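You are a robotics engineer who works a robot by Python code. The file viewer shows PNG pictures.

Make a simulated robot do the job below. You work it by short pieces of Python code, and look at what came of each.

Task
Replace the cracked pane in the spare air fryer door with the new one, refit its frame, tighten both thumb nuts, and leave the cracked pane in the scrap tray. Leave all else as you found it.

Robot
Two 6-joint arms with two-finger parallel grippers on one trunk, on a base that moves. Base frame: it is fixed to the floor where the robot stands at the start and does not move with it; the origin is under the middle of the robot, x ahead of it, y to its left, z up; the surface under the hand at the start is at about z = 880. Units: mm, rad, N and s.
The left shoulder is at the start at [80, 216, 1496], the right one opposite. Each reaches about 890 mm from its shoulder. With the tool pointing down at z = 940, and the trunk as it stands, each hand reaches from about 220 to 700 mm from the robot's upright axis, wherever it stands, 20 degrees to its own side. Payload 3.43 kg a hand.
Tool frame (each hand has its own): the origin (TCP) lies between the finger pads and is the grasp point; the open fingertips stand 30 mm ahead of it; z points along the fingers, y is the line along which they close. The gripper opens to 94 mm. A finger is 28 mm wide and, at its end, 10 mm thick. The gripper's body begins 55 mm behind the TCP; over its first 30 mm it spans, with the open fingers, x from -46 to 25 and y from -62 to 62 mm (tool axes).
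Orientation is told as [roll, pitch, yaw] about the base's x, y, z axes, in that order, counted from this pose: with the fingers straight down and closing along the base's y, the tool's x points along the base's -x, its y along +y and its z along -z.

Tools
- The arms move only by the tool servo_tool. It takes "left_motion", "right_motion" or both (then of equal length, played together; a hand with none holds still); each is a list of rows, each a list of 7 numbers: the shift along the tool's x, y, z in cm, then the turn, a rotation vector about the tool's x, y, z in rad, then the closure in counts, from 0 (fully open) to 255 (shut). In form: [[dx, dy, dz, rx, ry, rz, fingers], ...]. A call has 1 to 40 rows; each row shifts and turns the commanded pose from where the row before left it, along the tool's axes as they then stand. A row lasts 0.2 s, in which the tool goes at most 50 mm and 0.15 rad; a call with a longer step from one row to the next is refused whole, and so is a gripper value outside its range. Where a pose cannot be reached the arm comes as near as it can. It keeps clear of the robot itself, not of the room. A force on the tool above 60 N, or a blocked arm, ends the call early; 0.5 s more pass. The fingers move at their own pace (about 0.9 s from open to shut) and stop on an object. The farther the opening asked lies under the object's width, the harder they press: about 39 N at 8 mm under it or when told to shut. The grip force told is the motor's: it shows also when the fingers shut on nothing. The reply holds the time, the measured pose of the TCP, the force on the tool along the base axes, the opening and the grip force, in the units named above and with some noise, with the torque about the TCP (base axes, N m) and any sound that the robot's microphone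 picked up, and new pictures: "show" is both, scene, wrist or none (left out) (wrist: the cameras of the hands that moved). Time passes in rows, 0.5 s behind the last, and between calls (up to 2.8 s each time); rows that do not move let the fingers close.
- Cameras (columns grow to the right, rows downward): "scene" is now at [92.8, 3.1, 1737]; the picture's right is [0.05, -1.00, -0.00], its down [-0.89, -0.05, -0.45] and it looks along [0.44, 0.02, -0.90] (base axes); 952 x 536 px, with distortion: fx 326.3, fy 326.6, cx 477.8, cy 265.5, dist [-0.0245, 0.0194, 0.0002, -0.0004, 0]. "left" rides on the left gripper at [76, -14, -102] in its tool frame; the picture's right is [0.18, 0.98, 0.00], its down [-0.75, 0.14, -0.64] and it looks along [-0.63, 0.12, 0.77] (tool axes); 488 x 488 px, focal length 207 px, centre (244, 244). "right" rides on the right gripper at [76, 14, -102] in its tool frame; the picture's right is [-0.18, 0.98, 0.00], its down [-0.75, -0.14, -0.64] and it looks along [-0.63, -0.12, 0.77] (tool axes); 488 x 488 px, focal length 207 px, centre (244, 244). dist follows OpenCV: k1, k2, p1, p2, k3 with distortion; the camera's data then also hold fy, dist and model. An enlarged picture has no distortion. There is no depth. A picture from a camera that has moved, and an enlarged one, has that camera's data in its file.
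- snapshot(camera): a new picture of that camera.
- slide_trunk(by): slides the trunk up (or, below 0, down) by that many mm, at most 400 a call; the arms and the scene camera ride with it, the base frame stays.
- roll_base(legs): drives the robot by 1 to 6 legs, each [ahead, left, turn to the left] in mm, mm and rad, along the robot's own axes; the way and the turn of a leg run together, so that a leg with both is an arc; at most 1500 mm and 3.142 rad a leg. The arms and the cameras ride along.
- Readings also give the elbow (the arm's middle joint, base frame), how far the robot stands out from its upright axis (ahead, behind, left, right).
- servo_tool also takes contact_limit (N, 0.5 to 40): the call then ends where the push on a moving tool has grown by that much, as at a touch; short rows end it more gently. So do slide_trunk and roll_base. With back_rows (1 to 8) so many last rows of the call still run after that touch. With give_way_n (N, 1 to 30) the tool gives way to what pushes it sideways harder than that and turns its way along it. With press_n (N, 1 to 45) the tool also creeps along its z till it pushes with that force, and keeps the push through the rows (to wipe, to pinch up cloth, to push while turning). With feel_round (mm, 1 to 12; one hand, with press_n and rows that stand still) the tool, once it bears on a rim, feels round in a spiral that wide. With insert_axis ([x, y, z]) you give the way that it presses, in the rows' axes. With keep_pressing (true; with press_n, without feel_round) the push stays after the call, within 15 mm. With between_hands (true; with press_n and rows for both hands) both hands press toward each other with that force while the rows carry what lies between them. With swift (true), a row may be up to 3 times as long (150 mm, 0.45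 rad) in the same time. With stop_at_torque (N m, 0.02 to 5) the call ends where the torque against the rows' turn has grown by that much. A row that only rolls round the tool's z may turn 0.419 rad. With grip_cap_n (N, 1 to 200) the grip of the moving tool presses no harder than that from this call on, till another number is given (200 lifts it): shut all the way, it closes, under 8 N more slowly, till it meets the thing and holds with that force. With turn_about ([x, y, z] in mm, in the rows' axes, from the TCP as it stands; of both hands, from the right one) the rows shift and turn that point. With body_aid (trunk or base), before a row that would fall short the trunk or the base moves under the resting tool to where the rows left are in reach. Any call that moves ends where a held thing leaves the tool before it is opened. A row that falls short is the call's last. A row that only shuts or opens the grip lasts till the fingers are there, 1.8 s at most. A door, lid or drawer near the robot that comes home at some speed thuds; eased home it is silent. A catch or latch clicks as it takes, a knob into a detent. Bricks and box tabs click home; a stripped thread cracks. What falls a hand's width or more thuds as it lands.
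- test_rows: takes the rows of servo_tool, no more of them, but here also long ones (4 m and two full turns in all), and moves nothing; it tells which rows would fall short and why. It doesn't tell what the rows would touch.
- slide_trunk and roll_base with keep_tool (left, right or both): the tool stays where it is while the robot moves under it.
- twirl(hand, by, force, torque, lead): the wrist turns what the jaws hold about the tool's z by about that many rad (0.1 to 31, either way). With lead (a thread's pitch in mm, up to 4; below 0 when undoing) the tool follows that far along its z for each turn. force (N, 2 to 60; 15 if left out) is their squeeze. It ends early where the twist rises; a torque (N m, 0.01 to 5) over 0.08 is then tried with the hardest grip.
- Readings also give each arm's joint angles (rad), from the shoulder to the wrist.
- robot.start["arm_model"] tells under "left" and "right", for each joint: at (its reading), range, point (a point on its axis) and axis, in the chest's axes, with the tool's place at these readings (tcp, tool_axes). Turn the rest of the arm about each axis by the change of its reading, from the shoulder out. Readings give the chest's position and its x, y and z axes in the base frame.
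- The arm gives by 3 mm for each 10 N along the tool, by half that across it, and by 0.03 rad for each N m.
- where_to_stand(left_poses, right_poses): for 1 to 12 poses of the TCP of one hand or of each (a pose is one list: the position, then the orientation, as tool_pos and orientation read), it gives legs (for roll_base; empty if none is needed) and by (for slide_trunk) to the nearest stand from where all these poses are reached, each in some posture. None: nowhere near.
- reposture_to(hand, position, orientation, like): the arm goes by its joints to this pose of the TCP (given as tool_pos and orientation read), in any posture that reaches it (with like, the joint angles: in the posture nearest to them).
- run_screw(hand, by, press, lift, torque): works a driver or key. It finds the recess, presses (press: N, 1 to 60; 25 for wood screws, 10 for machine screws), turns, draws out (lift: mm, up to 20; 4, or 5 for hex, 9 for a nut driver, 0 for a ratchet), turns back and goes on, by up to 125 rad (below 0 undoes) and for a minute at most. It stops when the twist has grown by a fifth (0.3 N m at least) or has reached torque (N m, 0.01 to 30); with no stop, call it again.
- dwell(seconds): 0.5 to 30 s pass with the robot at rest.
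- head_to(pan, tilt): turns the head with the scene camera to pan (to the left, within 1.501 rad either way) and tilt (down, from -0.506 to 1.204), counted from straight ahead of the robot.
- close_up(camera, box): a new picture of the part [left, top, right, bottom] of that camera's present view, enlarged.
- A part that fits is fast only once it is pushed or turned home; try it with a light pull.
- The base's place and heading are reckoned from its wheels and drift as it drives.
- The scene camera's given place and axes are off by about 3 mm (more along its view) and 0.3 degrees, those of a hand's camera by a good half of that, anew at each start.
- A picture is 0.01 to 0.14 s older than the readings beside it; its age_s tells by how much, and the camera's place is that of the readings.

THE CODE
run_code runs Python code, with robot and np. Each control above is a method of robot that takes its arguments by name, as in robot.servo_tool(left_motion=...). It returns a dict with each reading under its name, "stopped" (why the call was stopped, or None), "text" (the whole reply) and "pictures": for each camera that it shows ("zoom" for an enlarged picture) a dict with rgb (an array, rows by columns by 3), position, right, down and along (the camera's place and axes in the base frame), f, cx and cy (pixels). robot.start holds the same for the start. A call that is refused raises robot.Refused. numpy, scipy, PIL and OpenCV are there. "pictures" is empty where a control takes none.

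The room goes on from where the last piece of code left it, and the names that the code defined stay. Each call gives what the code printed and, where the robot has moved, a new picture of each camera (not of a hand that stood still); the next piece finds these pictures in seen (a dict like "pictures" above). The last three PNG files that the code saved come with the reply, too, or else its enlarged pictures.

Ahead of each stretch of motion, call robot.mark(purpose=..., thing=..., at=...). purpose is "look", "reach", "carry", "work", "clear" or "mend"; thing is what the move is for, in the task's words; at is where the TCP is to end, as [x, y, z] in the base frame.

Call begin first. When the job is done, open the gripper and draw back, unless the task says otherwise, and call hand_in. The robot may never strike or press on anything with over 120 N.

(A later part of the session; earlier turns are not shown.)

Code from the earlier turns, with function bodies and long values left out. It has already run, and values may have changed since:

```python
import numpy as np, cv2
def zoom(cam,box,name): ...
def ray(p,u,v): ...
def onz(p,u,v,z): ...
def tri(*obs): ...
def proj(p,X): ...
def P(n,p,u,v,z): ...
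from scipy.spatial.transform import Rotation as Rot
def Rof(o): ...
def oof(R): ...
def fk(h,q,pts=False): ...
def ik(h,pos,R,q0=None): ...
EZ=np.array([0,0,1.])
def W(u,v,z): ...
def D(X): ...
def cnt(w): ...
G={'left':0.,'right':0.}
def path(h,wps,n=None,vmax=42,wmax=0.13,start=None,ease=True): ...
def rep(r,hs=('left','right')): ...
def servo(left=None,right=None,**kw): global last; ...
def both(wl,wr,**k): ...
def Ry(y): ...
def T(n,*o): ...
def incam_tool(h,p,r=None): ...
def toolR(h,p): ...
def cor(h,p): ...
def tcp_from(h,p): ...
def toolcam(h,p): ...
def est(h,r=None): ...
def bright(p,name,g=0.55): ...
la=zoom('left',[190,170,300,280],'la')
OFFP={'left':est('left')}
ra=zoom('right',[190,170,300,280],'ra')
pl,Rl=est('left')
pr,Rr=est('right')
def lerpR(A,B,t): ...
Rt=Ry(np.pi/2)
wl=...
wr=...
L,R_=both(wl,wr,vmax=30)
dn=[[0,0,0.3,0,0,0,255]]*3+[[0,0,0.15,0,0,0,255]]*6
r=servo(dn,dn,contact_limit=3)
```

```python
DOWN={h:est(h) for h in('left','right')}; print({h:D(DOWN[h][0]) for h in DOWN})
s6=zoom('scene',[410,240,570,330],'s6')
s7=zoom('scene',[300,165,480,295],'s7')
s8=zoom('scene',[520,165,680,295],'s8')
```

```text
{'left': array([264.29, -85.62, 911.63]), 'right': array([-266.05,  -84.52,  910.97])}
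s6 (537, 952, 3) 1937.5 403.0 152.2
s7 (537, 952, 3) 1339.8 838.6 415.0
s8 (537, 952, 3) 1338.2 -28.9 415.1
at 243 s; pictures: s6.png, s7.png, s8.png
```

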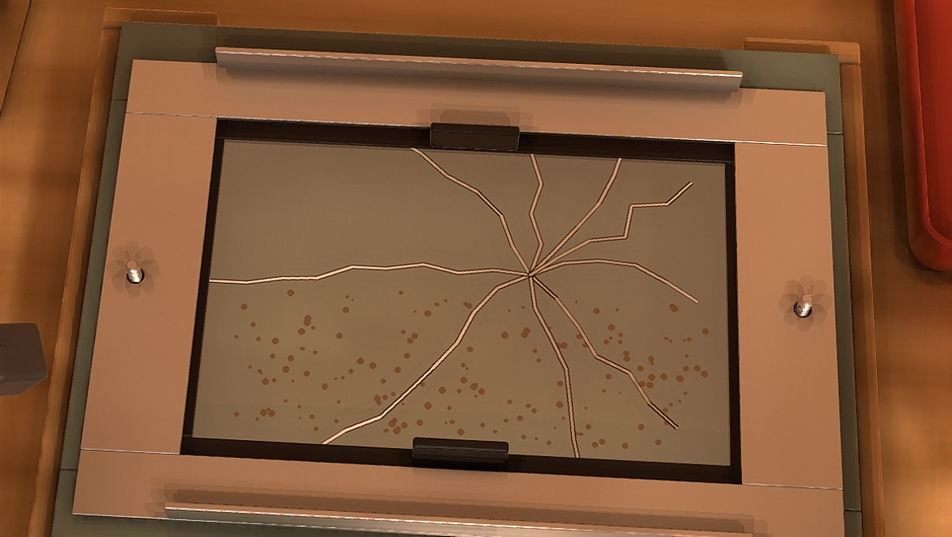

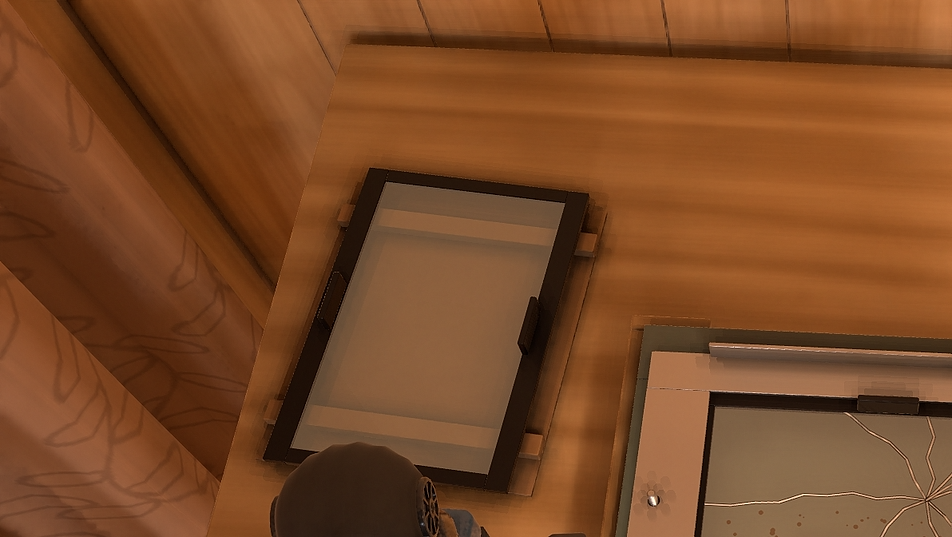

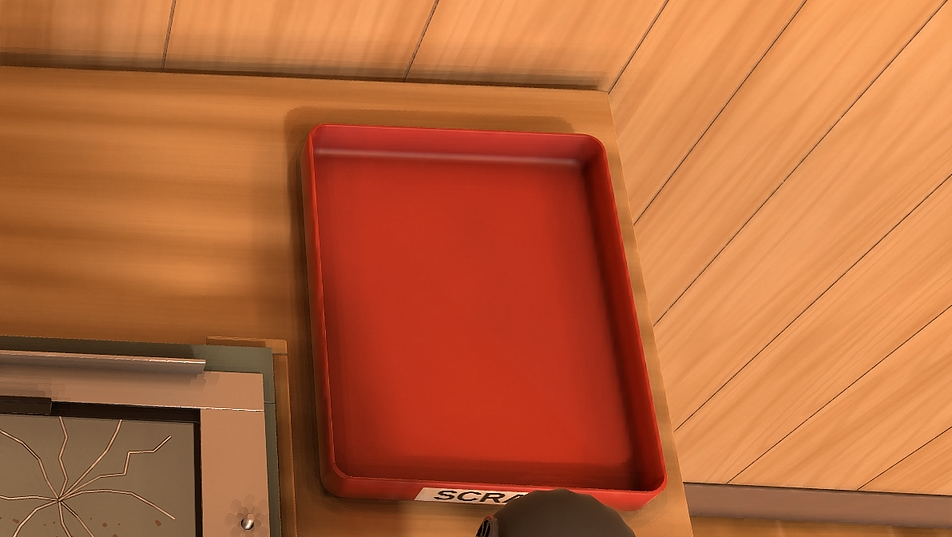

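```python
# recentre on the studs as felt by the hands
STUD={'left':W(145.1,-2.6,0),'right':W(-145.5,-3.2,0)}
C=(STUD['left']+STUD['right'])/2
def Q(n,p,u,v,z,off=np.zeros(3)):
    X=D(onz(p,u,v,z))+off; print(n,X); return X
a=Q('holeL',s6,135,275,952);b=Q('holeR',s6,803,309.5,952)
SO=-(a+b)/2; SO[2]=0; print('scene offset',SO, 'angle',(a-b)[1]/(a-b)[0])
for z in(960,963,966): Q('studtopL',s6,131.5,264,z,SO);Q('studtopR',s6,807,298,z,SO)
Q('frame FL',s6,132,60,952,SO);Q('frame FR',s6,825,92,952,SO);Q('frame NL',s6,73,514,952,SO)
Q('in FL',s6,217,117.5,952,SO);Q('in FR',s6,735,142,952,SO);Q('in NL',s6,180,454,952,SO);Q('in NR',s6,742,484,952,SO)
Q('far lip bottom',s6,218,67,952,SO);Q('far lip bottom',s6,738,91,952,SO)
for z in(966,968,970):
    print(z);Q(' far lip top',s6,216,49,z,SO);Q(' far lip top',s6,742,73,z,SO);Q(' near lip top',s6,166,505,z,SO);Q(' near lip top',s6,753,535,z,SO)
Q('far tab',s6,431,125,964,SO);Q('far tab',s6,519,129,964,SO);Q('near tab',s6,413,441,964,SO);Q('near tab',s6,508,446,964,SO)
print('new pane')
for n,uv in dict(FL=(370,168),FR=(589,192),NR=(508,493),NL=(263,458)).items(): Q(n,s7,*uv,896,SO)
Q('tabR far',s7,535,297,911,SO);Q('tabR near',s7,521,345,911,SO)
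Q('rest FR',s7,598,234,888,SO);Q('rest NR',s7,543,435,888,SO)
Q('table FL',s7,346,43,880,SO);Q('table FR',s8,608,92,880,SO)
print('tray')
for z in(910,920):
  for n,uv in dict(FL=(311,124),FR=(603,135),NR=(668,494),NL=(331,477)).items(): Q(n,s8,*uv,z,SO)
Q('batten FL',s7,635,315,925,SO);Q('door FL',s7,645,325,948,SO);Q('door FR',s8,271,347,948,SO)
sc=seen['scene']
Q('wall rail',sc,480,86,1300,SO)
```

```text
holeL [141.63   4.32 952.  ]
holeR [-150.34    3.88  952.  ]
scene offset [ 4.35 -4.1   0.  ] angle 0.0015194655827837117
studtopL [146.73   2.   960.  ]
studtopR [-146.31    1.93  960.  ]
studtopL [146.2    0.75 963.  ]
studtopR [-145.7     0.68  963.  ]
studtopL [145.68  -0.5  966.  ]
studtopR [-145.1    -0.58  966.  ]
frame FL [159.83 107.49 952.  ]
frame FR [-160.13  107.99  952.  ]
frame NL [ 159.24 -107.77  952.  ]
in FL [117.6   79.71 952.  ]
in FR [-118.26   79.95  952.  ]
in NL [117.72 -79.74 952.  ]
in NR [-117.64  -79.97  952.  ]
far lip bottom [119.68 105.96 952.  ]
far lip bottom [-120.22  106.35  952.  ]
966
 far lip top [119.55 107.6  966.  ]
 far lip top [-119.9   108.08  966.  ]
 near lip top [ 119.24 -105.83  966.  ]
 near lip top [-119.29 -105.36  966.  ]
968
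 far lip top [119.27 106.48 968.  ]
 far lip top [-119.56  106.96  968.  ]
 near lip top [ 118.96 -106.4   968.  ]
 near lip top [-118.95 -105.92  968.  ]
970
 far lip top [118.99 105.37 970.  ]
 far lip top [-119.22  105.84  970.  ]
 near lip top [ 118.68 -106.96  970.  ]
 near lip top [-118.61 -106.49  970.  ]
far tab [ 19.72  74.97 964.  ]
far tab [-19.76  75.1  964.  ]
near tab [ 20.16 -72.66 964.  ]
near tab [-19.25 -72.68 964.  ]
new pane
FL [405.92 287.39 896.  ]
FR [234.09 274.13 896.  ]
NR [255.04  23.   896.  ]
NL [428.11  39.86 896.  ]
tabR far [256.34 169.89 911.  ]
tabR near [260.09 130.01 911.  ]
rest FR [224.09 241.62 888.  ]
rest NR [240.05  71.51 888.  ]
table FL [459.96 423.99 880.  ]
table FR [-467.25  423.2   880.  ]
tray
FL [-216.07  352.89  910.  ]
FR [-440.05  354.42  910.  ]
NR [-436.81   53.79  910.  ]
NL [-211.99   54.07  910.  ]
FL [-213.32  344.72  920.  ]
FR [-434.6   346.23  920.  ]
NR [-431.4    49.24  920.  ]
NL [-209.29   49.51  920.  ]
batten FL [179.71 150.67 925.  ]
door FL [167.17 129.77 948.  ]
door FR [-167.56  130.89  948.  ]
wall rail [  40.34  309.07 1300.  ]
at 243 s; pictures: none, as the robot has not moved
```

```python
DOWN={h:est(h) for h in('left','right')}
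robot.mark(purpose='clear',thing='thumb nuts',at=[float(x) for x in DOWN['left'][0]])
r=servo([[0,0,0.08,0,0,0,255],[0,0,0,0,0,0,140]],[[0,0,0,0,0,0,255],[0,0,0,0,0,0,140]])
nutpicL=zoom('left',[190,170,300,280],'nutL'); nutpicR=zoom('right',[190,170,300,280],'nutR')
pl,Rl=est('left'); pr,Rr=est('right'); DOWN={h:est(h) for h in('left','right')}
Rt=Ry(np.pi/2)
wl=[(pl+35*EZ,Rt,140),(W(235,-90,1003),Rt,150),(W(130,-102,1018),Rt,195),(W(10,-106.5,1012),Rt,204),(W(0,-106.5,1001),Rt,204)]
wr=[(pr+35*EZ,Rt,140),(W(-245,-80,995),Rt,150),(W(-208,-70,1012),Rt,200)]
L,R_=both(wl,wr)
print(len(L),robot.test_rows(left_motion=L,right_motion=R_)['text'])
robot.mark(purpose='reach',thing='frame',at=[float(x) for x in W(0,-106.5,984)])
r=servo(L,R_)
la=zoom('left',[170,130,320,280],'la')
```

```text
t 243.4 stopped: None
  left pos [486.5, 168.8, 909.6] door [263.26 -83.4  909.6 ] ori [-0.003, -0.001, 1.392] F [-0.1, 0.7, -0.7] M [0.0, -0.02, 0.0] open 42.3 grip 0.1
  right pos [395.8, -353.2, 909.9] door [-266.55  -81.3   909.9 ] ori [0.003, 0.0, 1.398] F [-1.2, 0.2, -0.6] M [0.04, 0.0, -0.05] open 42.8 grip 0.0
  > left joints allow a turn about the tool's z of: [4.363, -1.571]
  > right joints allow a turn about the tool's z of: [4.712, -1.222]
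nutL (488, 488, 3) 919.6 239.6 328.3
nutR (488, 488, 3) 919.6 239.6 328.3
12 every row is in reach
t 247.0 stopped: None
  left pos [421.2, -86.3, 1001.1] door [   0.67 -103.02 1001.1 ] ori [-0.001, 0.003, 1.399] F [-0.1, -0.5, -0.5] M [0.0, -0.01, 0.0] open 19.4 grip 0.1
  right pos [414.8, -298.4, 1012.9] door [-209.27  -72.19 1012.9 ] ori [-0.004, -0.002, 1.389] F [-0.2, 0.0, -0.5] M [0.02, 0.03, 0.01] open 20.2 grip 0.0
  > left joints allow a turn about the tool's z of: [5.236, -0.524]
  > right joints allow a turn about the tool's z of: [4.538, -1.396]
la (488, 488, 3) 674.4 240.7 370.9
at 247 s; pictures: scene, right, left, nutL.png, nutR.png, la.png
```

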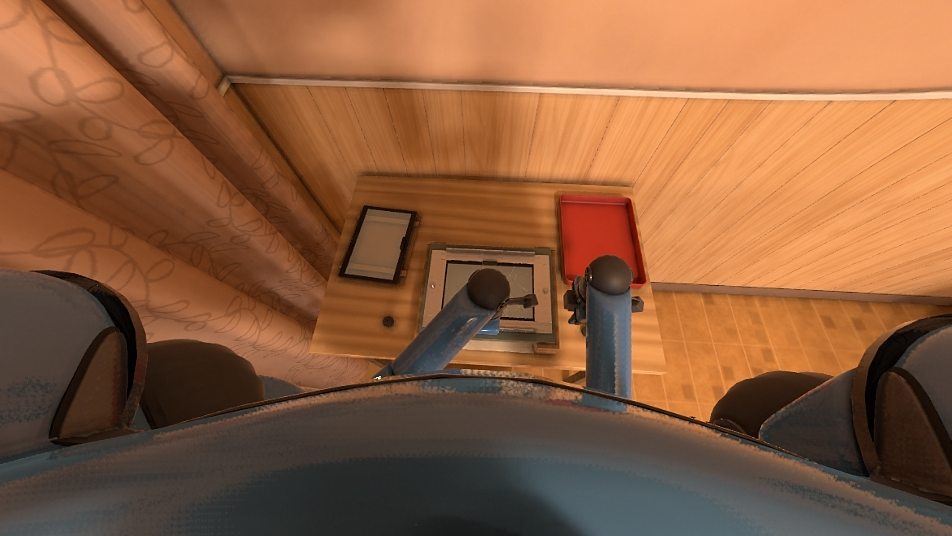

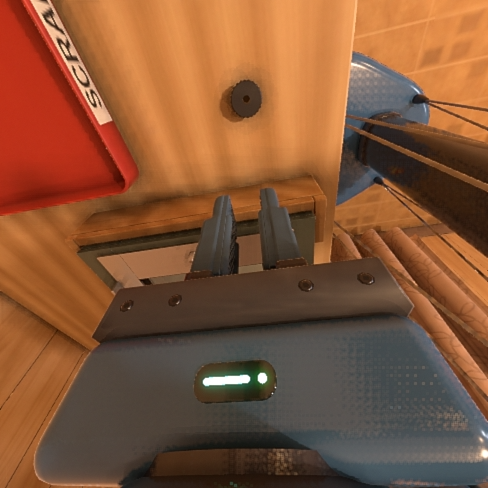

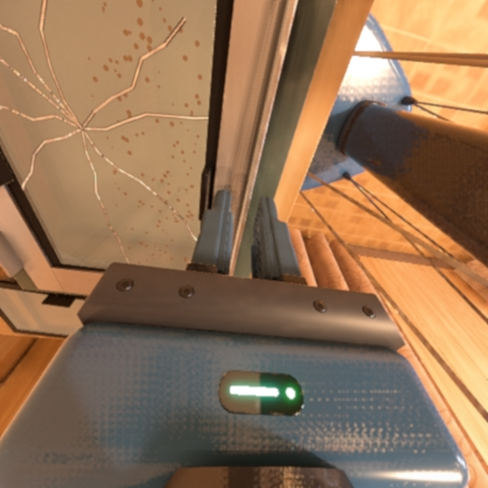

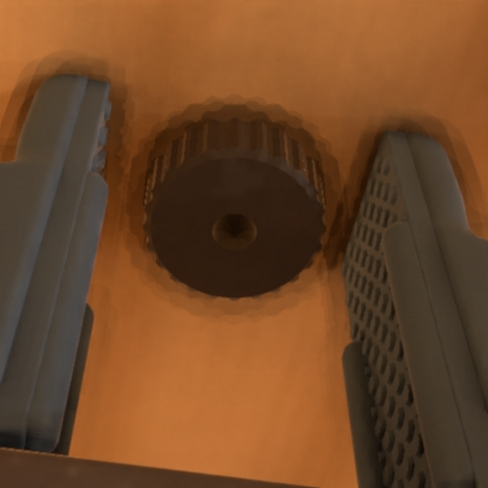

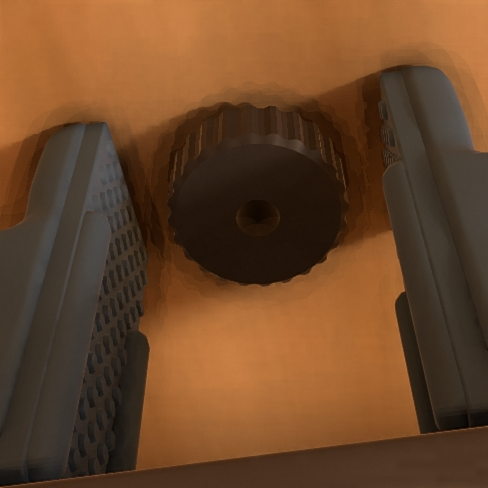

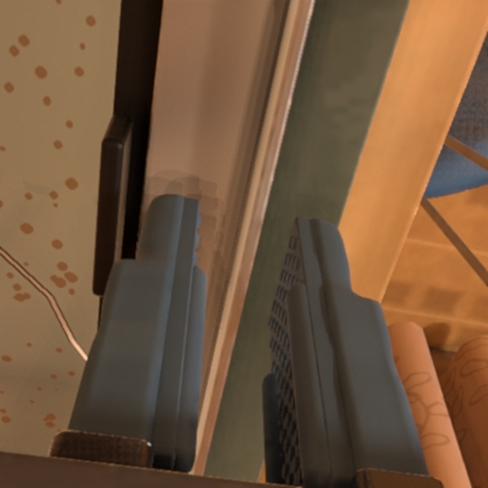

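```python
lz=zoom('left',[225,130,285,190],'lz'); lz2=zoom('left',[215,215,275,275],'lz2')
print(D(est('left')[0]),D(tcp_from('left',la)[0]),oof(est('left')[1]))
q=toolcam('left',la)
for uv in((304,0),(255,222),(199,470)): print(onz(q,*uv,33))
```

```text
lz (488, 488, 3) 1686.0 154.5 927.2
lz2 (488, 488, 3) 1686.0 235.9 235.9
[   1.24 -103.75 1001.46] [  -0.49 -105.95 1000.08] [-0.   0.   1.4]
[52.93  2.4  33.  ]
[ 9.21  2.41 33.  ]
[-72.21   2.05  33.  ]
at 247 s; pictures: lz.png, lz2.png
```

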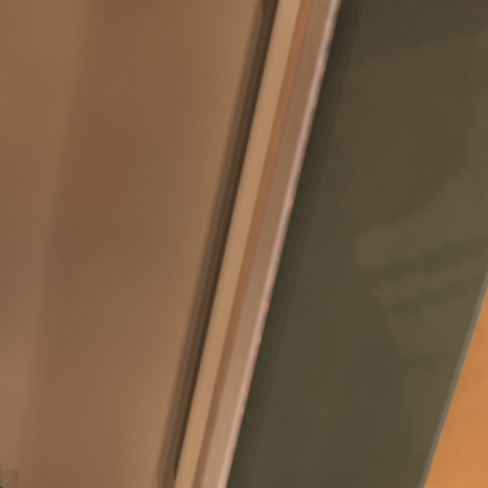

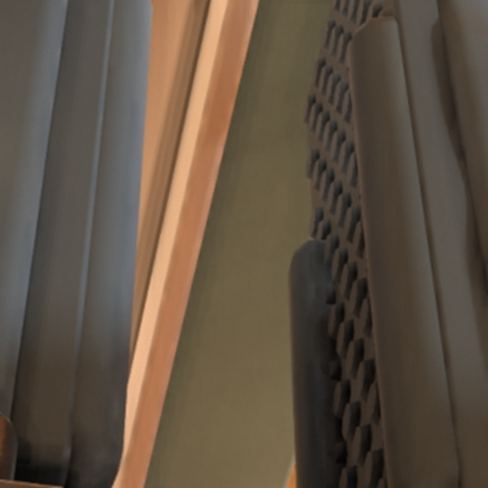

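```python
q=toolcam('left',lz); print(onz(q,305,0,33),onz(q,340,0,33),onz(q,197,487,33),onz(q,230,487,33))
r=servo([[0.05,0.2,0.5,0,0,0,204],[0.03,0.02,0.55,0,0,0,204],[0,0,0.45,0,0,0,204],[0,0,0.22,0,0,0,204]],contact_limit=5)
r=servo([[0,0,0,0,0,0,255],[0,0,0,0,0,0,255]])
FG=est('left'); print(D(FG[0]),oof(FG[1]))
fl0=zoom('left',[0,0,488,488],'fl0'); fs0=zoom('scene',[410,240,570,330],'fs0'); fr0=zoom('right',[90,220,210,340],'fr0')
```

```text
[52.83  1.87 33.  ] [53.28  4.29 33.  ] [15.5   1.72 33.  ] [16.01  4.46 33.  ]
t 248.3 stopped: None
  left pos [417.2, -86.3, 984.4] door [  -0.03 -106.96  984.4 ] ori [-0.001, 0.003, 1.399] F [0.1, -1.2, -1.2] M [-0.01, 0.01, 0.02] open 19.4 grip 0.1
  > left joints allow a turn about the tool's z of: [5.236, -0.524]
t 249.3 stopped: None
  left pos [417.3, -86.4, 984.1] door [  -0.11 -106.85  984.1 ] ori [0.0, 0.003, 1.396] F [0.4, -0.7, -0.1] M [0.01, 0.02, -0.12] open 2.2 grip 39.3
  > left_mean force: [0.22, -0.13, -0.15]
  > right_mean force: [-0.22, 0.26, -0.17]
  > left joints allow a turn about the tool's z of: [5.236, -0.524]
[   0.55 -106.98  984.19] [0.  0.  1.4]
fl0 (488, 488, 3) 207.3 244.0 244.0
fs0 (537, 952, 3) 1937.5 403.0 152.2
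fr0 (488, 488, 3) 843.0 626.3 97.6
at 249 s; pictures: scene, left, fl0.png, fs0.png, fr0.png
```

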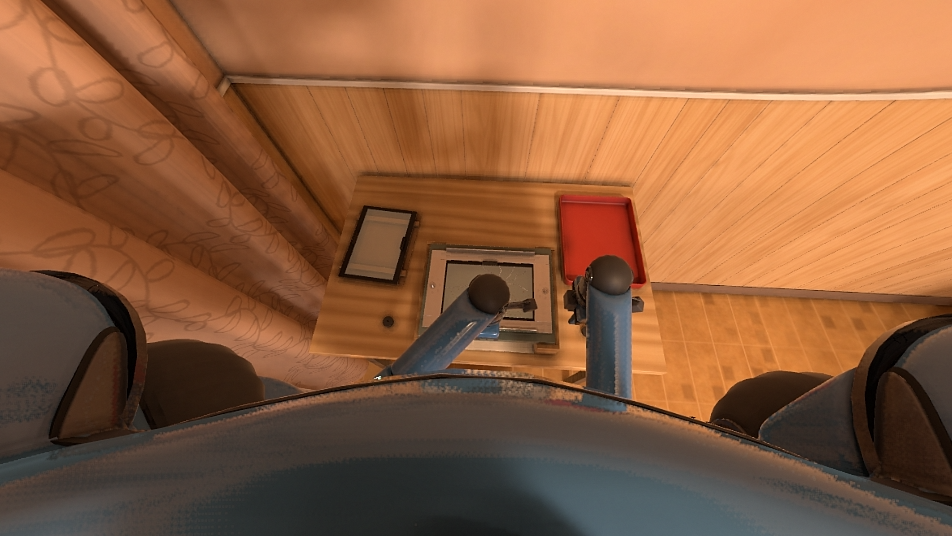

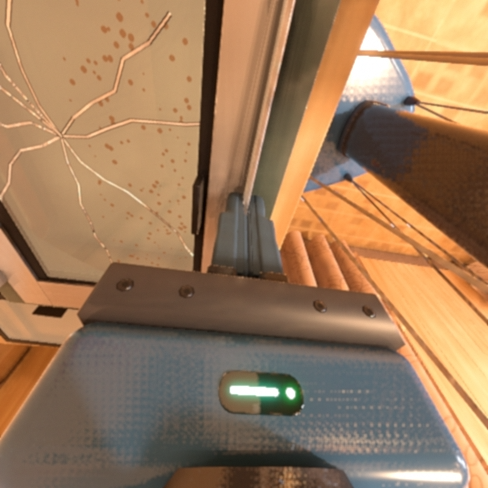

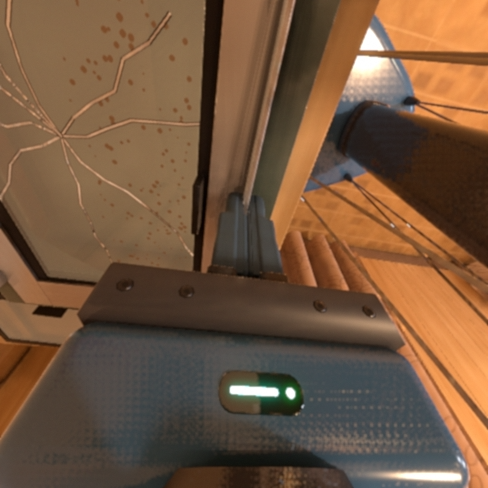

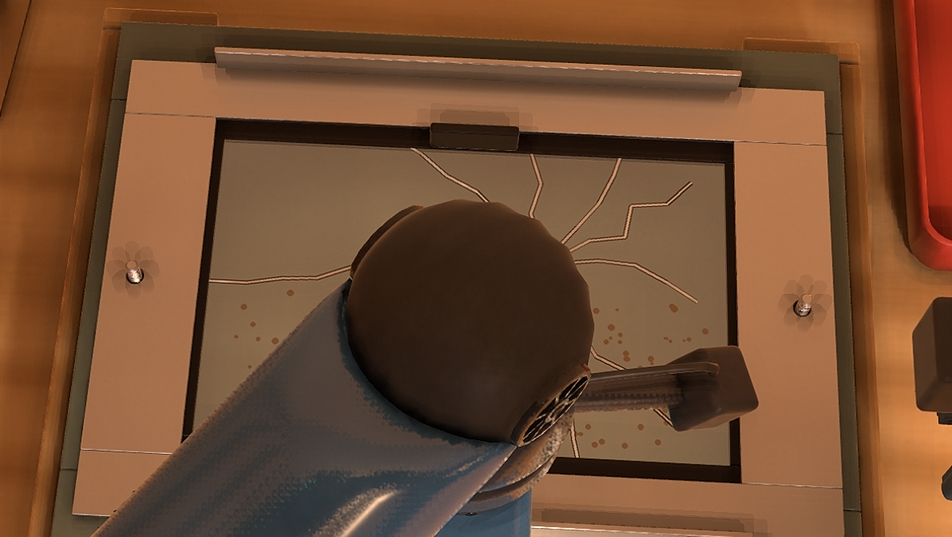

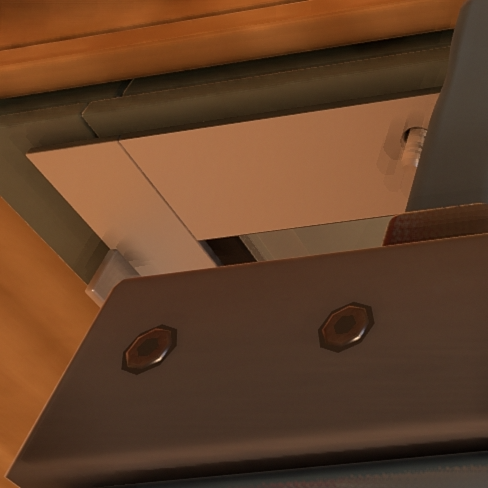

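```python
robot.mark(purpose='carry',thing='frame',at=[float(x) for x in FG[0]+24*EZ])
r=servo([[0,0,-0.2,0,0,0,255],[0,0,-0.3,0,0,0,255]]+[[0,0,-0.45,0,0,0,255]]*4,contact_limit=14)
fs1=zoom('scene',[410,240,570,330],'fs1'); fr1=zoom('right',[90,220,210,340],'fr1')
```

```text
t 251.1 stopped: None
  left pos [417.2, -88.2, 1007.5] door [  -1.9  -106.63 1007.5 ] ori [0.003, 0.003, 1.398] F [0.0, -0.5, -2.7] M [0.08, 0.3, 0.0] open 2.2 grip 39.0
  > left joints allow a turn about the tool's z of: [5.236, -0.524]
fs1 (537, 952, 3) 1937.5 403.0 152.2
fr1 (488, 488, 3) 843.0 626.3 97.6
at 251 s; pictures: scene, left, fs1.png, fr1.png
```

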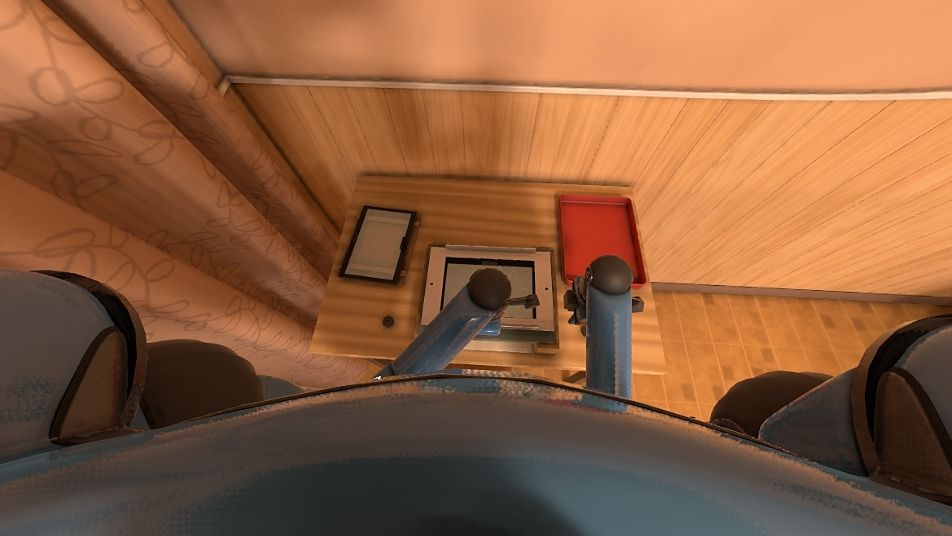

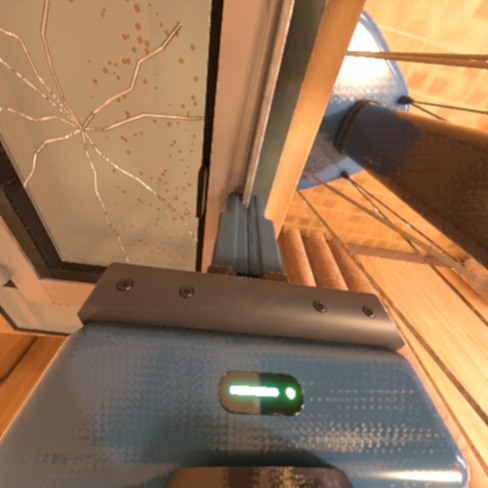

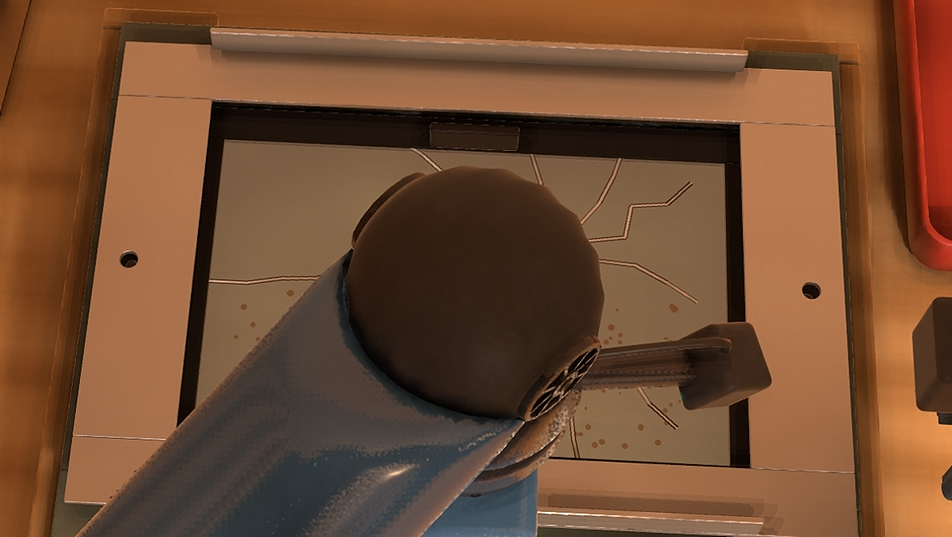

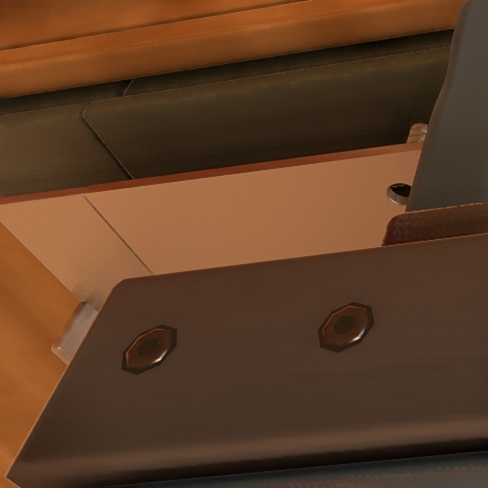

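```python
for z in(968,971,974,977):
    a=Q('FL',fs1,126,41,z,SO);b=Q('FR',fs1,832,71,z,SO);c=Q('hL',fs1,129,259.5,z,SO);d=Q('hR',fs1,811.5,291,z,SO)
pl,Rl=est('left')
wl=[(W(0,-90,1022),Rt,255),(W(10,40,1026),Rt,255),(W(19,165,1018),Rt,255),(W(20,182,985),Rt,255),(W(20,182,926),Rt,255)]
L=path('left',wl,vmax=32)
print(len(L),robot.test_rows(left_motion=L)['text'])
robot.mark(purpose='carry',thing='frame',at=[float(x) for x in W(20,182,914)])
r=servo(L)
r=servo([[0,0,0.3,0,0,0,255]]*2+[[0,0,0.15,0,0,0,255]]*8,contact_limit=4)
fs2=zoom('scene',[410,175,570,330],'fs2')
```

```text
FL [160.57 108.47 968.  ]
FR [-160.37  110.2   968.  ]
hL [146.54   0.73 968.  ]
hR [-146.85    1.93  968.  ]
FL [159.99 106.78 971.  ]
FR [-159.7   108.51  971.  ]
hL [146.01  -0.53 971.  ]
hR [-146.23    0.66  971.  ]
FL [159.4 105.1 974. ]
FR [-159.04  106.82  974.  ]
hL [145.48  -1.8  974.  ]
hR [-145.62   -0.6   974.  ]
FL [158.82 103.42 977.  ]
FR [-158.37  105.13  977.  ]
hL [144.95  -3.06 977.  ]
hR [-145.01   -1.87  977.  ]
16 every row is in reach
t 254.8 stopped: None
  left pos [703.3, -116.9, 925.3] door [ 19.94 180.08 925.3 ] ori [0.0, -0.005, 1.397] F [0.0, 0.2, -3.0] M [0.05, 0.28, 0.02] open 2.2 grip 38.7
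  > left joints allow a turn about the tool's z of: [4.887, -1.047]
t 257.0 stopped: stopped in row 9 (left hand): the force on the tool changed by as much as was asked; the commanded pose now lies on the row's line, as far along as the tool got
  left pos [706.4, -117.9, 915.6] door [ 19.5 183.3 915.6] ori [-0.002, 0.002, 1.397] F [0.6, -1.3, -2.5] M [-0.18, 0.13, 0.01] open 2.2 grip 38.8
  > left joints allow a turn about the tool's z of: [4.887, -1.047]
  > stopped in row 9 (left hand): the force on the tool changed by as much as was asked; the commanded pose now lies on the row's line, as far along as the tool got
fs2 (537, 952, 3) 1127.3 433.5 313.4
at 257 s; pictures: scene, left, fs2.png
```

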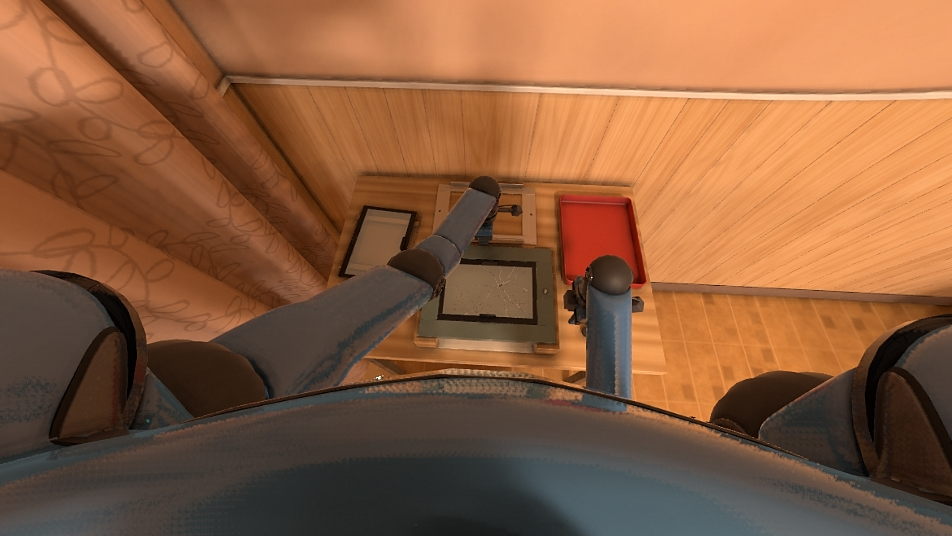

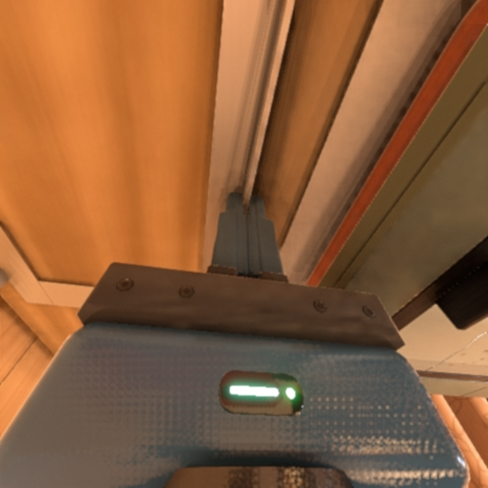

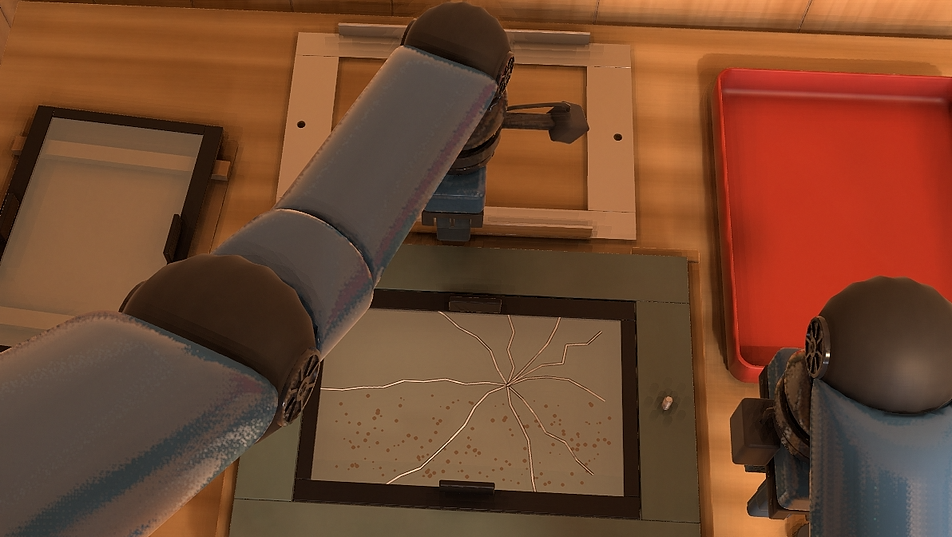

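```python
robot.mark(purpose='clear',thing='frame',at=[float(x) for x in est('left')[0]])
r=servo([[0,0,0.05,0,0,0,255],[0,0,0,0,0,0,204]])
FD=est('left'); print(D(FD[0])); fdl=zoom('left',[0,0,488,488],'fdl')
pl,Rl=est('left'); pr,Rr=est('right')
Rn=Ry(-0.085)
wl=[(pl+45*EZ,Rl,204),(W(130,185,992),lerpR(Rl,Rn,.5),200),(W(245,156,975),lerpR(Rl,Rn,.95),195),(W(258.2,150,947),Rn,195)]
wr=[(W(-170,-72.5,1014),Rt,198),(W(-15,-73.3,1012),Rt,195),(W(0,-73.3,1001),Rt,195)]
L,R_=both(wl,wr)
print(len(L),robot.test_rows(left_motion=L,right_motion=R_)['text'])
robot.mark(purpose='reach',thing='cracked pane',at=[float(x) for x in W(0,-73.3,981)])
r=servo(L,R_)
la=zoom('left',[190,160,300,270],'la'); ra=zoom('right',[190,160,300,270],'ra'); bright(la,'la'); bright(ra,'ra')
ps0=zoom('scene',[410,240,570,330],'ps0'); bright(ps0,'ps0',0.7)
```

```text
t 257.9 stopped: None
  left pos [706.9, -116.6, 913.4] door [ 20.86 183.57 913.4 ] ori [-0.002, 0.002, 1.397] F [-0.6, -0.4, 0.1] M [0.0, -0.04, 0.0] open 18.5 grip 0.1
  > left joints allow a turn about the tool's z of: [4.887, -1.047]
[ 21.16 183.53 913.35]
fdl (488, 488, 3) 207.3 244.0 244.0
21 every row is in reach
t 262.7 stopped: None
  left pos [714.8, 123.1, 948.4] door [258.24 149.38 948.4 ] ori [0.001, 0.003, -0.266] F [-0.8, -0.3, -0.6] M [-0.03, 0.0, -0.01] open 21.7 grip 0.0
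  right pos [451.2, -92.4, 1002.2] door [  -0.08  -72.42 1002.2 ] ori [-0.004, -0.004, 1.397] F [-0.2, -0.1, -0.3] M [-0.04, -0.01, 0.01] open 21.6 grip 0.0
  > left joints allow a turn about the tool's z of: [2.793, -3.142]
  > right joints allow a turn about the tool's z of: [3.84, -2.094]
la (488, 488, 3) 919.6 239.6 372.7
ra (488, 488, 3) 919.6 239.6 372.7
ps0 (537, 952, 3) 1937.5 403.0 152.2
at 263 s; pictures: scene, right, left, la.png, ra.png, ps0.png
```

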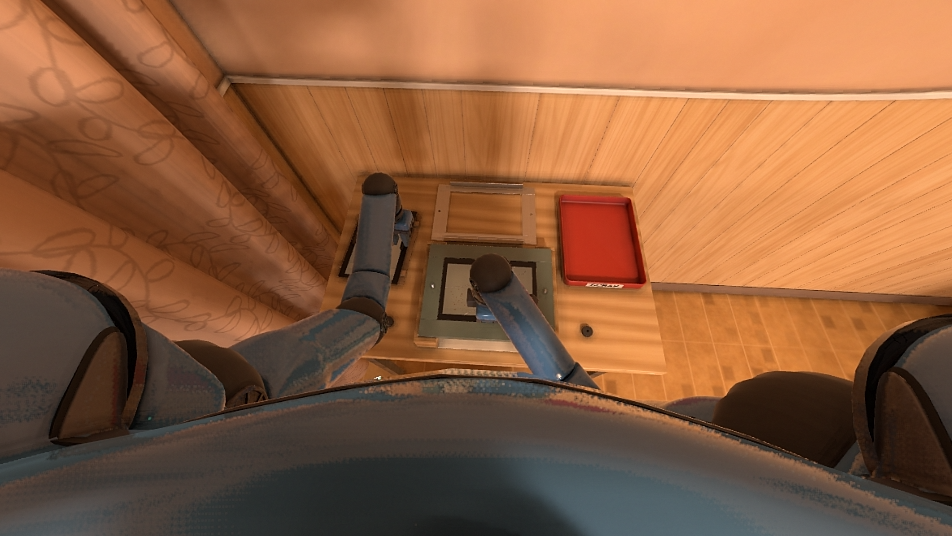

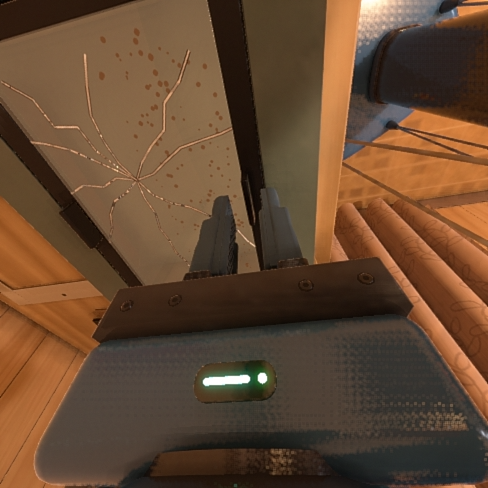

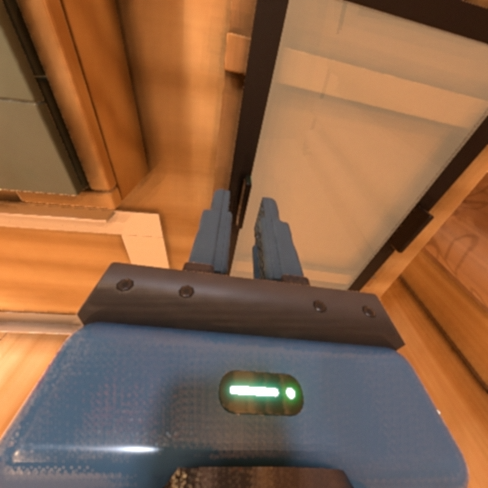

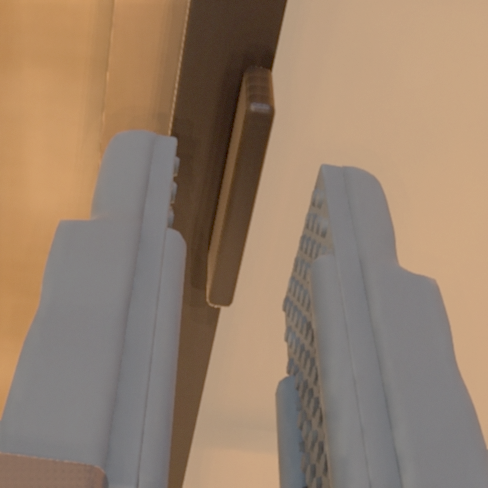

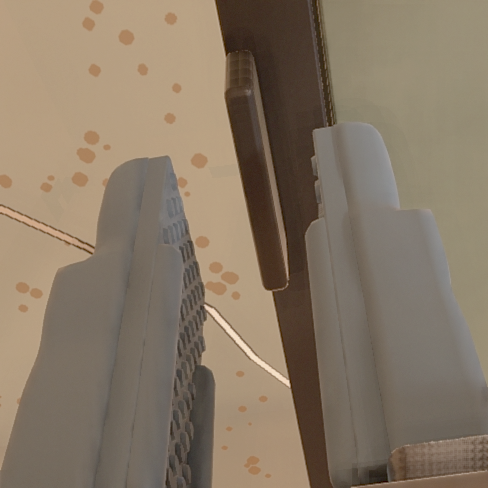

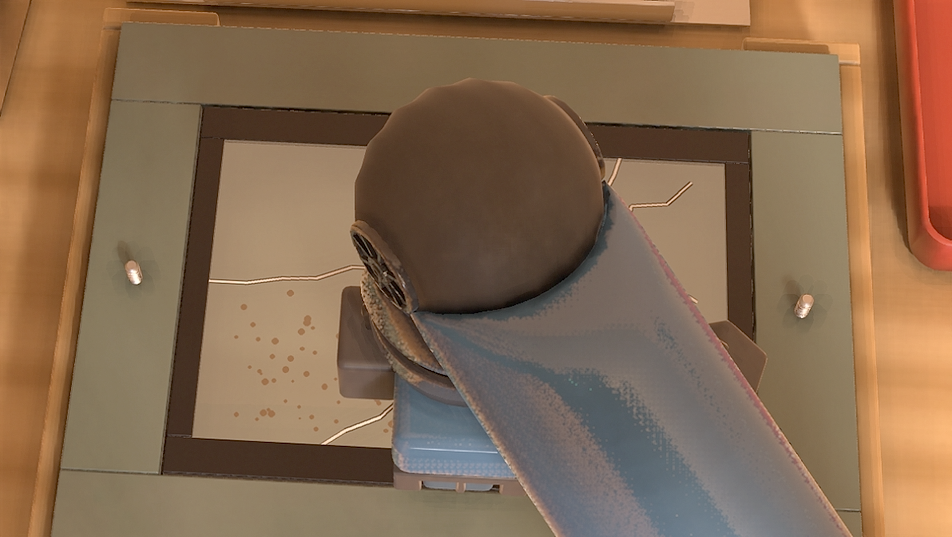

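```python
for h,p,a,b in(('right',ra,(239.5,89),(275.5,289)),('left',la,(260.5,105),(219,305))):
    q=toolcam(h,p); print(h,D(est(h)[0]),D(tcp_from(h,p)[0]))
    for z in(34,36,38,40):
        A,B=onz(q,*a,z),onz(q,*b,z); print(z,A,B,(A+B)/2,np.linalg.norm(A-B))
print('old pane outer / recess')
Q('FL',ps0,202,105,949,SO);Q('FR',ps0,750,130,949,SO);Q('NL',ps0,162,473,949,SO)
Q('glass FL',ps0,223.5,140,947,SO);Q('glass FR',ps0,724.5,163.5,947,SO);Q('glass NL',ps0,192,437.5,947,SO);Q('glass NR',fs0,730,465,947,SO)
oldR=zoom('right',[0,0,290,290],'oldR'); bright(oldR,'oldR')
newL=zoom('left',[200,0,488,288],'newL'); bright(newL,'newL')
```

```text
right [  -0.21  -72.87 1001.2 ] [  -1.41  -73.27 1000.53]
34 [20.22  1.15 34.  ] [-17.84   0.66  34.  ] [ 1.19  0.91 34.  ] 38.058642646823905
36 [19.39  1.   36.  ] [-19.22   0.5   36.  ] [ 0.08  0.75 36.  ] 38.61424326940527
38 [18.56  0.85 38.  ] [-20.61   0.34  38.  ] [-1.02  0.59 38.  ] 39.16984389198665
40 [17.73  0.69 40.  ] [-21.99   0.18  40.  ] [-2.13  0.44 40.  ] 39.725444514568004
left [257.87 149.23 947.89] [258.72 150.11 946.53]
34 [19.39  0.59 34.  ] [-18.72   0.73  34.  ] [ 0.33  0.66 34.  ] 38.11748078130981
36 [18.54  0.8  36.  ] [-20.15   0.93  36.  ] [-0.81  0.87 36.  ] 38.68724880494672
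38 [17.68  1.   38.  ] [-21.57   1.14  38.  ] [-1.95  1.07 38.  ] 39.25701682858365
40 [16.83  1.21 40.  ] [-23.     1.35  40.  ] [-3.09  1.28 40.  ] 39.82678485222057
old pane outer / recess
FL [125.41  87.36 949.  ]
FR [-125.83   88.02  949.  ]
NL [124.68 -87.43 949.  ]
glass FL [114.08  70.93 947.  ]
glass FR [-114.18   71.31  947.  ]
glass NL [113.96 -70.68 947.  ]
glass NR [-113.72  -70.52  947.  ]
oldR (488, 488, 3) 348.8 410.6 410.6
newL (488, 488, 3) 351.2 74.6 413.4
at 263 s; pictures: oldR.png, newL.png
```

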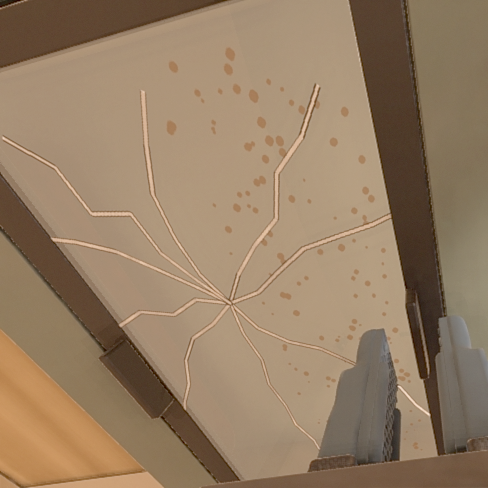

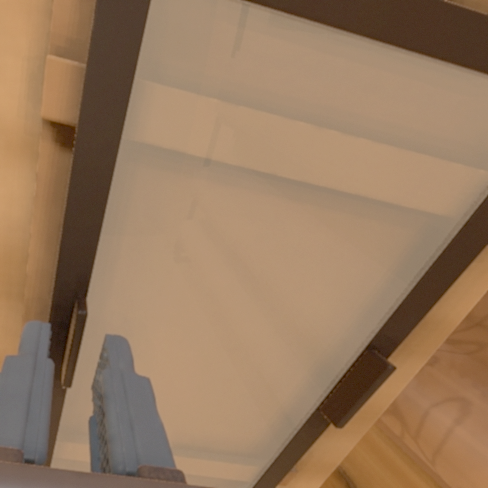

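```python
r=servo(right=[[-0.03,0.07,0.6,0,0,0,195],[0,0,0.6,0,0,0,195],[0,0,0.5,0,0,0,195],[0,0,0.28,0,0,0,195]],contact_limit=5)
r=servo(right=[[0,0,0,0,0,0,255],[0,0,0,0,0,0,255]])
PG=est('right'); print(D(PG[0]),oof(PG[1]))
pg0=zoom('right',[0,0,290,290],'pg0')
robot.mark(purpose='carry',thing='cracked pane',at=[float(x) for x in PG[0]+22*EZ])
r=servo(right=[[0,0,-0.15,0,0,0,255],[0,0,-0.25,0,0,0,255]]+[[0,0,-0.45,0,0,0,255]]*4,contact_limit=16)
pg1=zoom('right',[0,0,290,290],'pg1'); ps1=zoom('scene',[410,240,570,330],'ps1'); bright(ps1,'ps1',0.7)
```

```text
t 263.9 stopped: None
  right pos [448.8, -91.9, 981.0] door [ -0.01 -74.87 981.  ] ori [-0.004, -0.004, 1.397] F [-0.6, 0.3, 0.6] M [0.0, 0.01, 0.03] open 21.6 grip 0.1
  > right joints allow a turn about the tool's z of: [3.84, -2.094]
t 264.8 stopped: None
  right pos [449.0, -91.9, 981.1] door [  0.03 -74.67 981.1 ] ori [-0.003, -0.004, 1.395] F [-0.1, -0.2, 1.0] M [-0.02, 0.03, -0.05] open 4.6 grip 39.2
  > left_mean force: [-0.1, -0.04, 0.08]
  > right_mean force: [-0.03, 0.03, 0.34]
  > right joints allow a turn about the tool's z of: [3.84, -2.094]
[ -0.25 -74.72 980.18] [-0.  -0.   1.4]
pg0 (488, 488, 3) 348.8 410.6 410.6
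t 266.5 stopped: None
  right pos [451.1, -90.8, 1002.3] door [   1.48  -72.8  1002.3 ] ori [0.006, -0.003, 1.396] F [1.0, -0.5, -3.6] M [0.02, 0.29, 0.02] open 4.6 grip 39.0
  > right joints allow a turn about the tool's z of: [3.84, -2.094]
pg1 (488, 488, 3) 348.8 410.6 410.6
ps1 (537, 952, 3) 1937.5 403.0 152.2
at 266 s; pictures: scene, right, pg0.png, pg1.png, ps1.png
```

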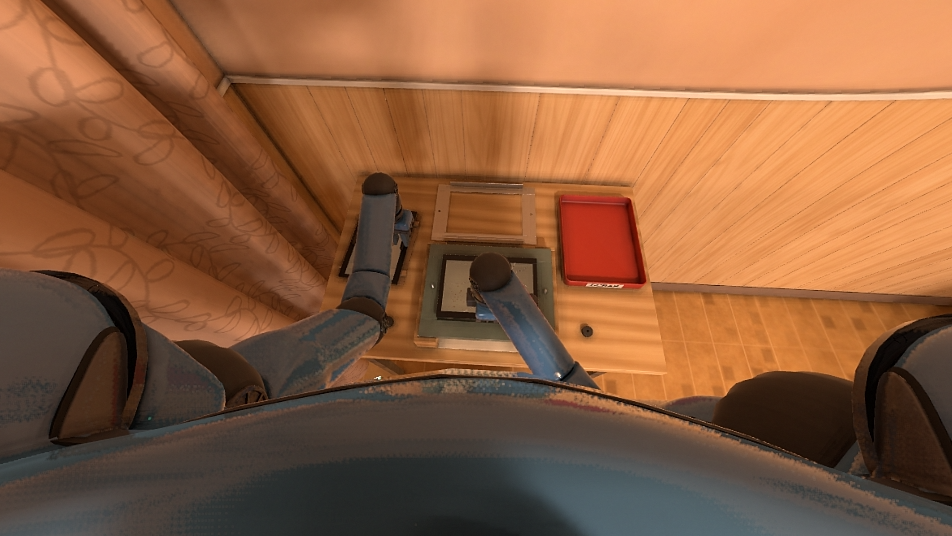

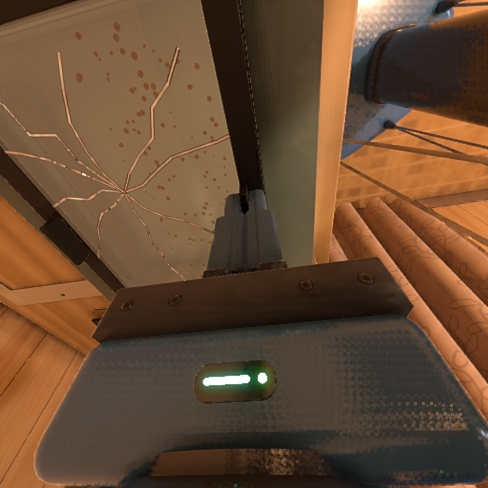

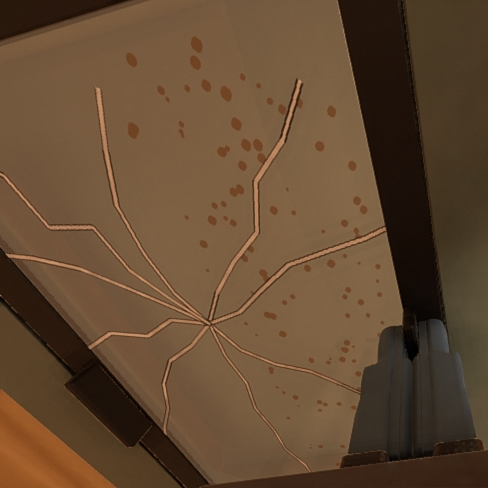

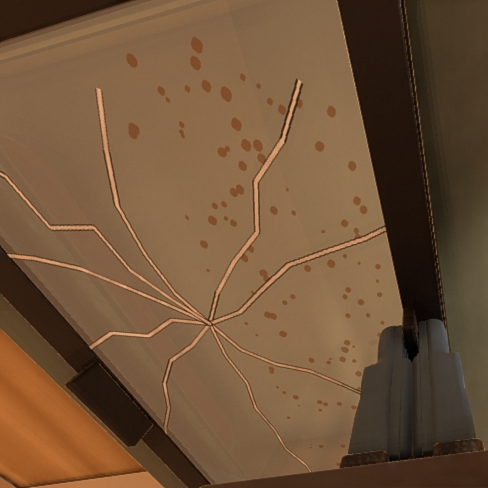

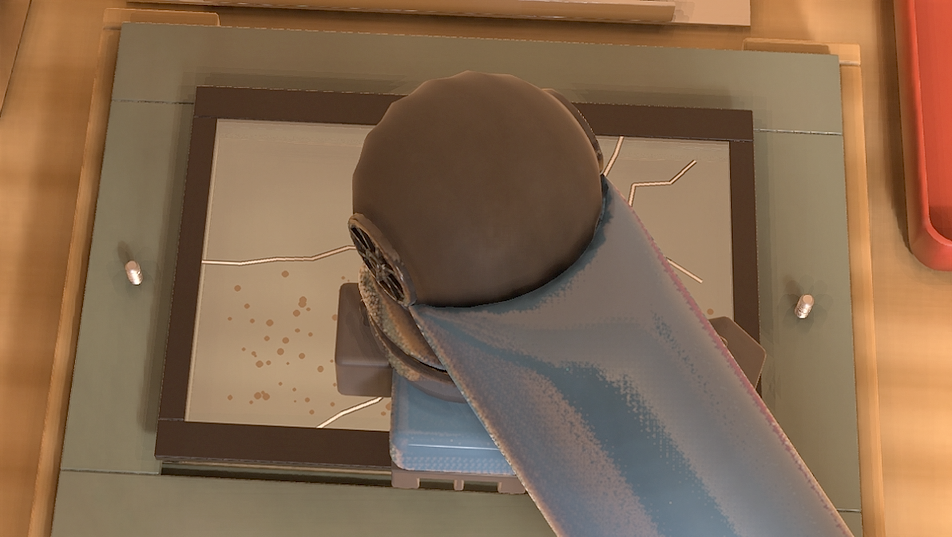

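```python
pr,Rr=est('right'); R0_=Ry(0)
wr=[(W(-15,-62,1024),lerpR(Rr,R0_,.04),255),(W(-130,65,1028),lerpR(Rr,R0_,.52),255),(W(-238,188,1005),lerpR(Rr,R0_,.98),255),(W(-251.5,203,962),R0_,255)]
R_=path('right',wr,vmax=32,wmax=0.11)
print(len(R_),robot.test_rows(right_motion=R_)['text'])
robot.mark(purpose='carry',thing='cracked pane',at=[float(x) for x in W(-251.5,203,922)])
r=servo(right=R_)
ts=zoom('scene',[520,165,680,295],'ts'); es=zoom('scene',[410,240,570,330],'es'); bright(es,'es',0.7)
```

```text
21 every row is in reach
t 271.0 stopped: None
  right pos [679.3, -389.8, 964.8] door [-252.95  204.23  964.8 ] ori [0.0, -0.01, -0.178] F [-0.5, 0.6, -2.9] M [0.29, -0.04, -0.03] open 4.6 grip 39.1
  > right joints allow a turn about the tool's z of: [2.967, -2.793]
ts (537, 952, 3) 1338.2 -28.9 415.1
es (537, 952, 3) 1937.5 403.0 152.2
at 271 s; pictures: scene, right, ts.png, es.png
```

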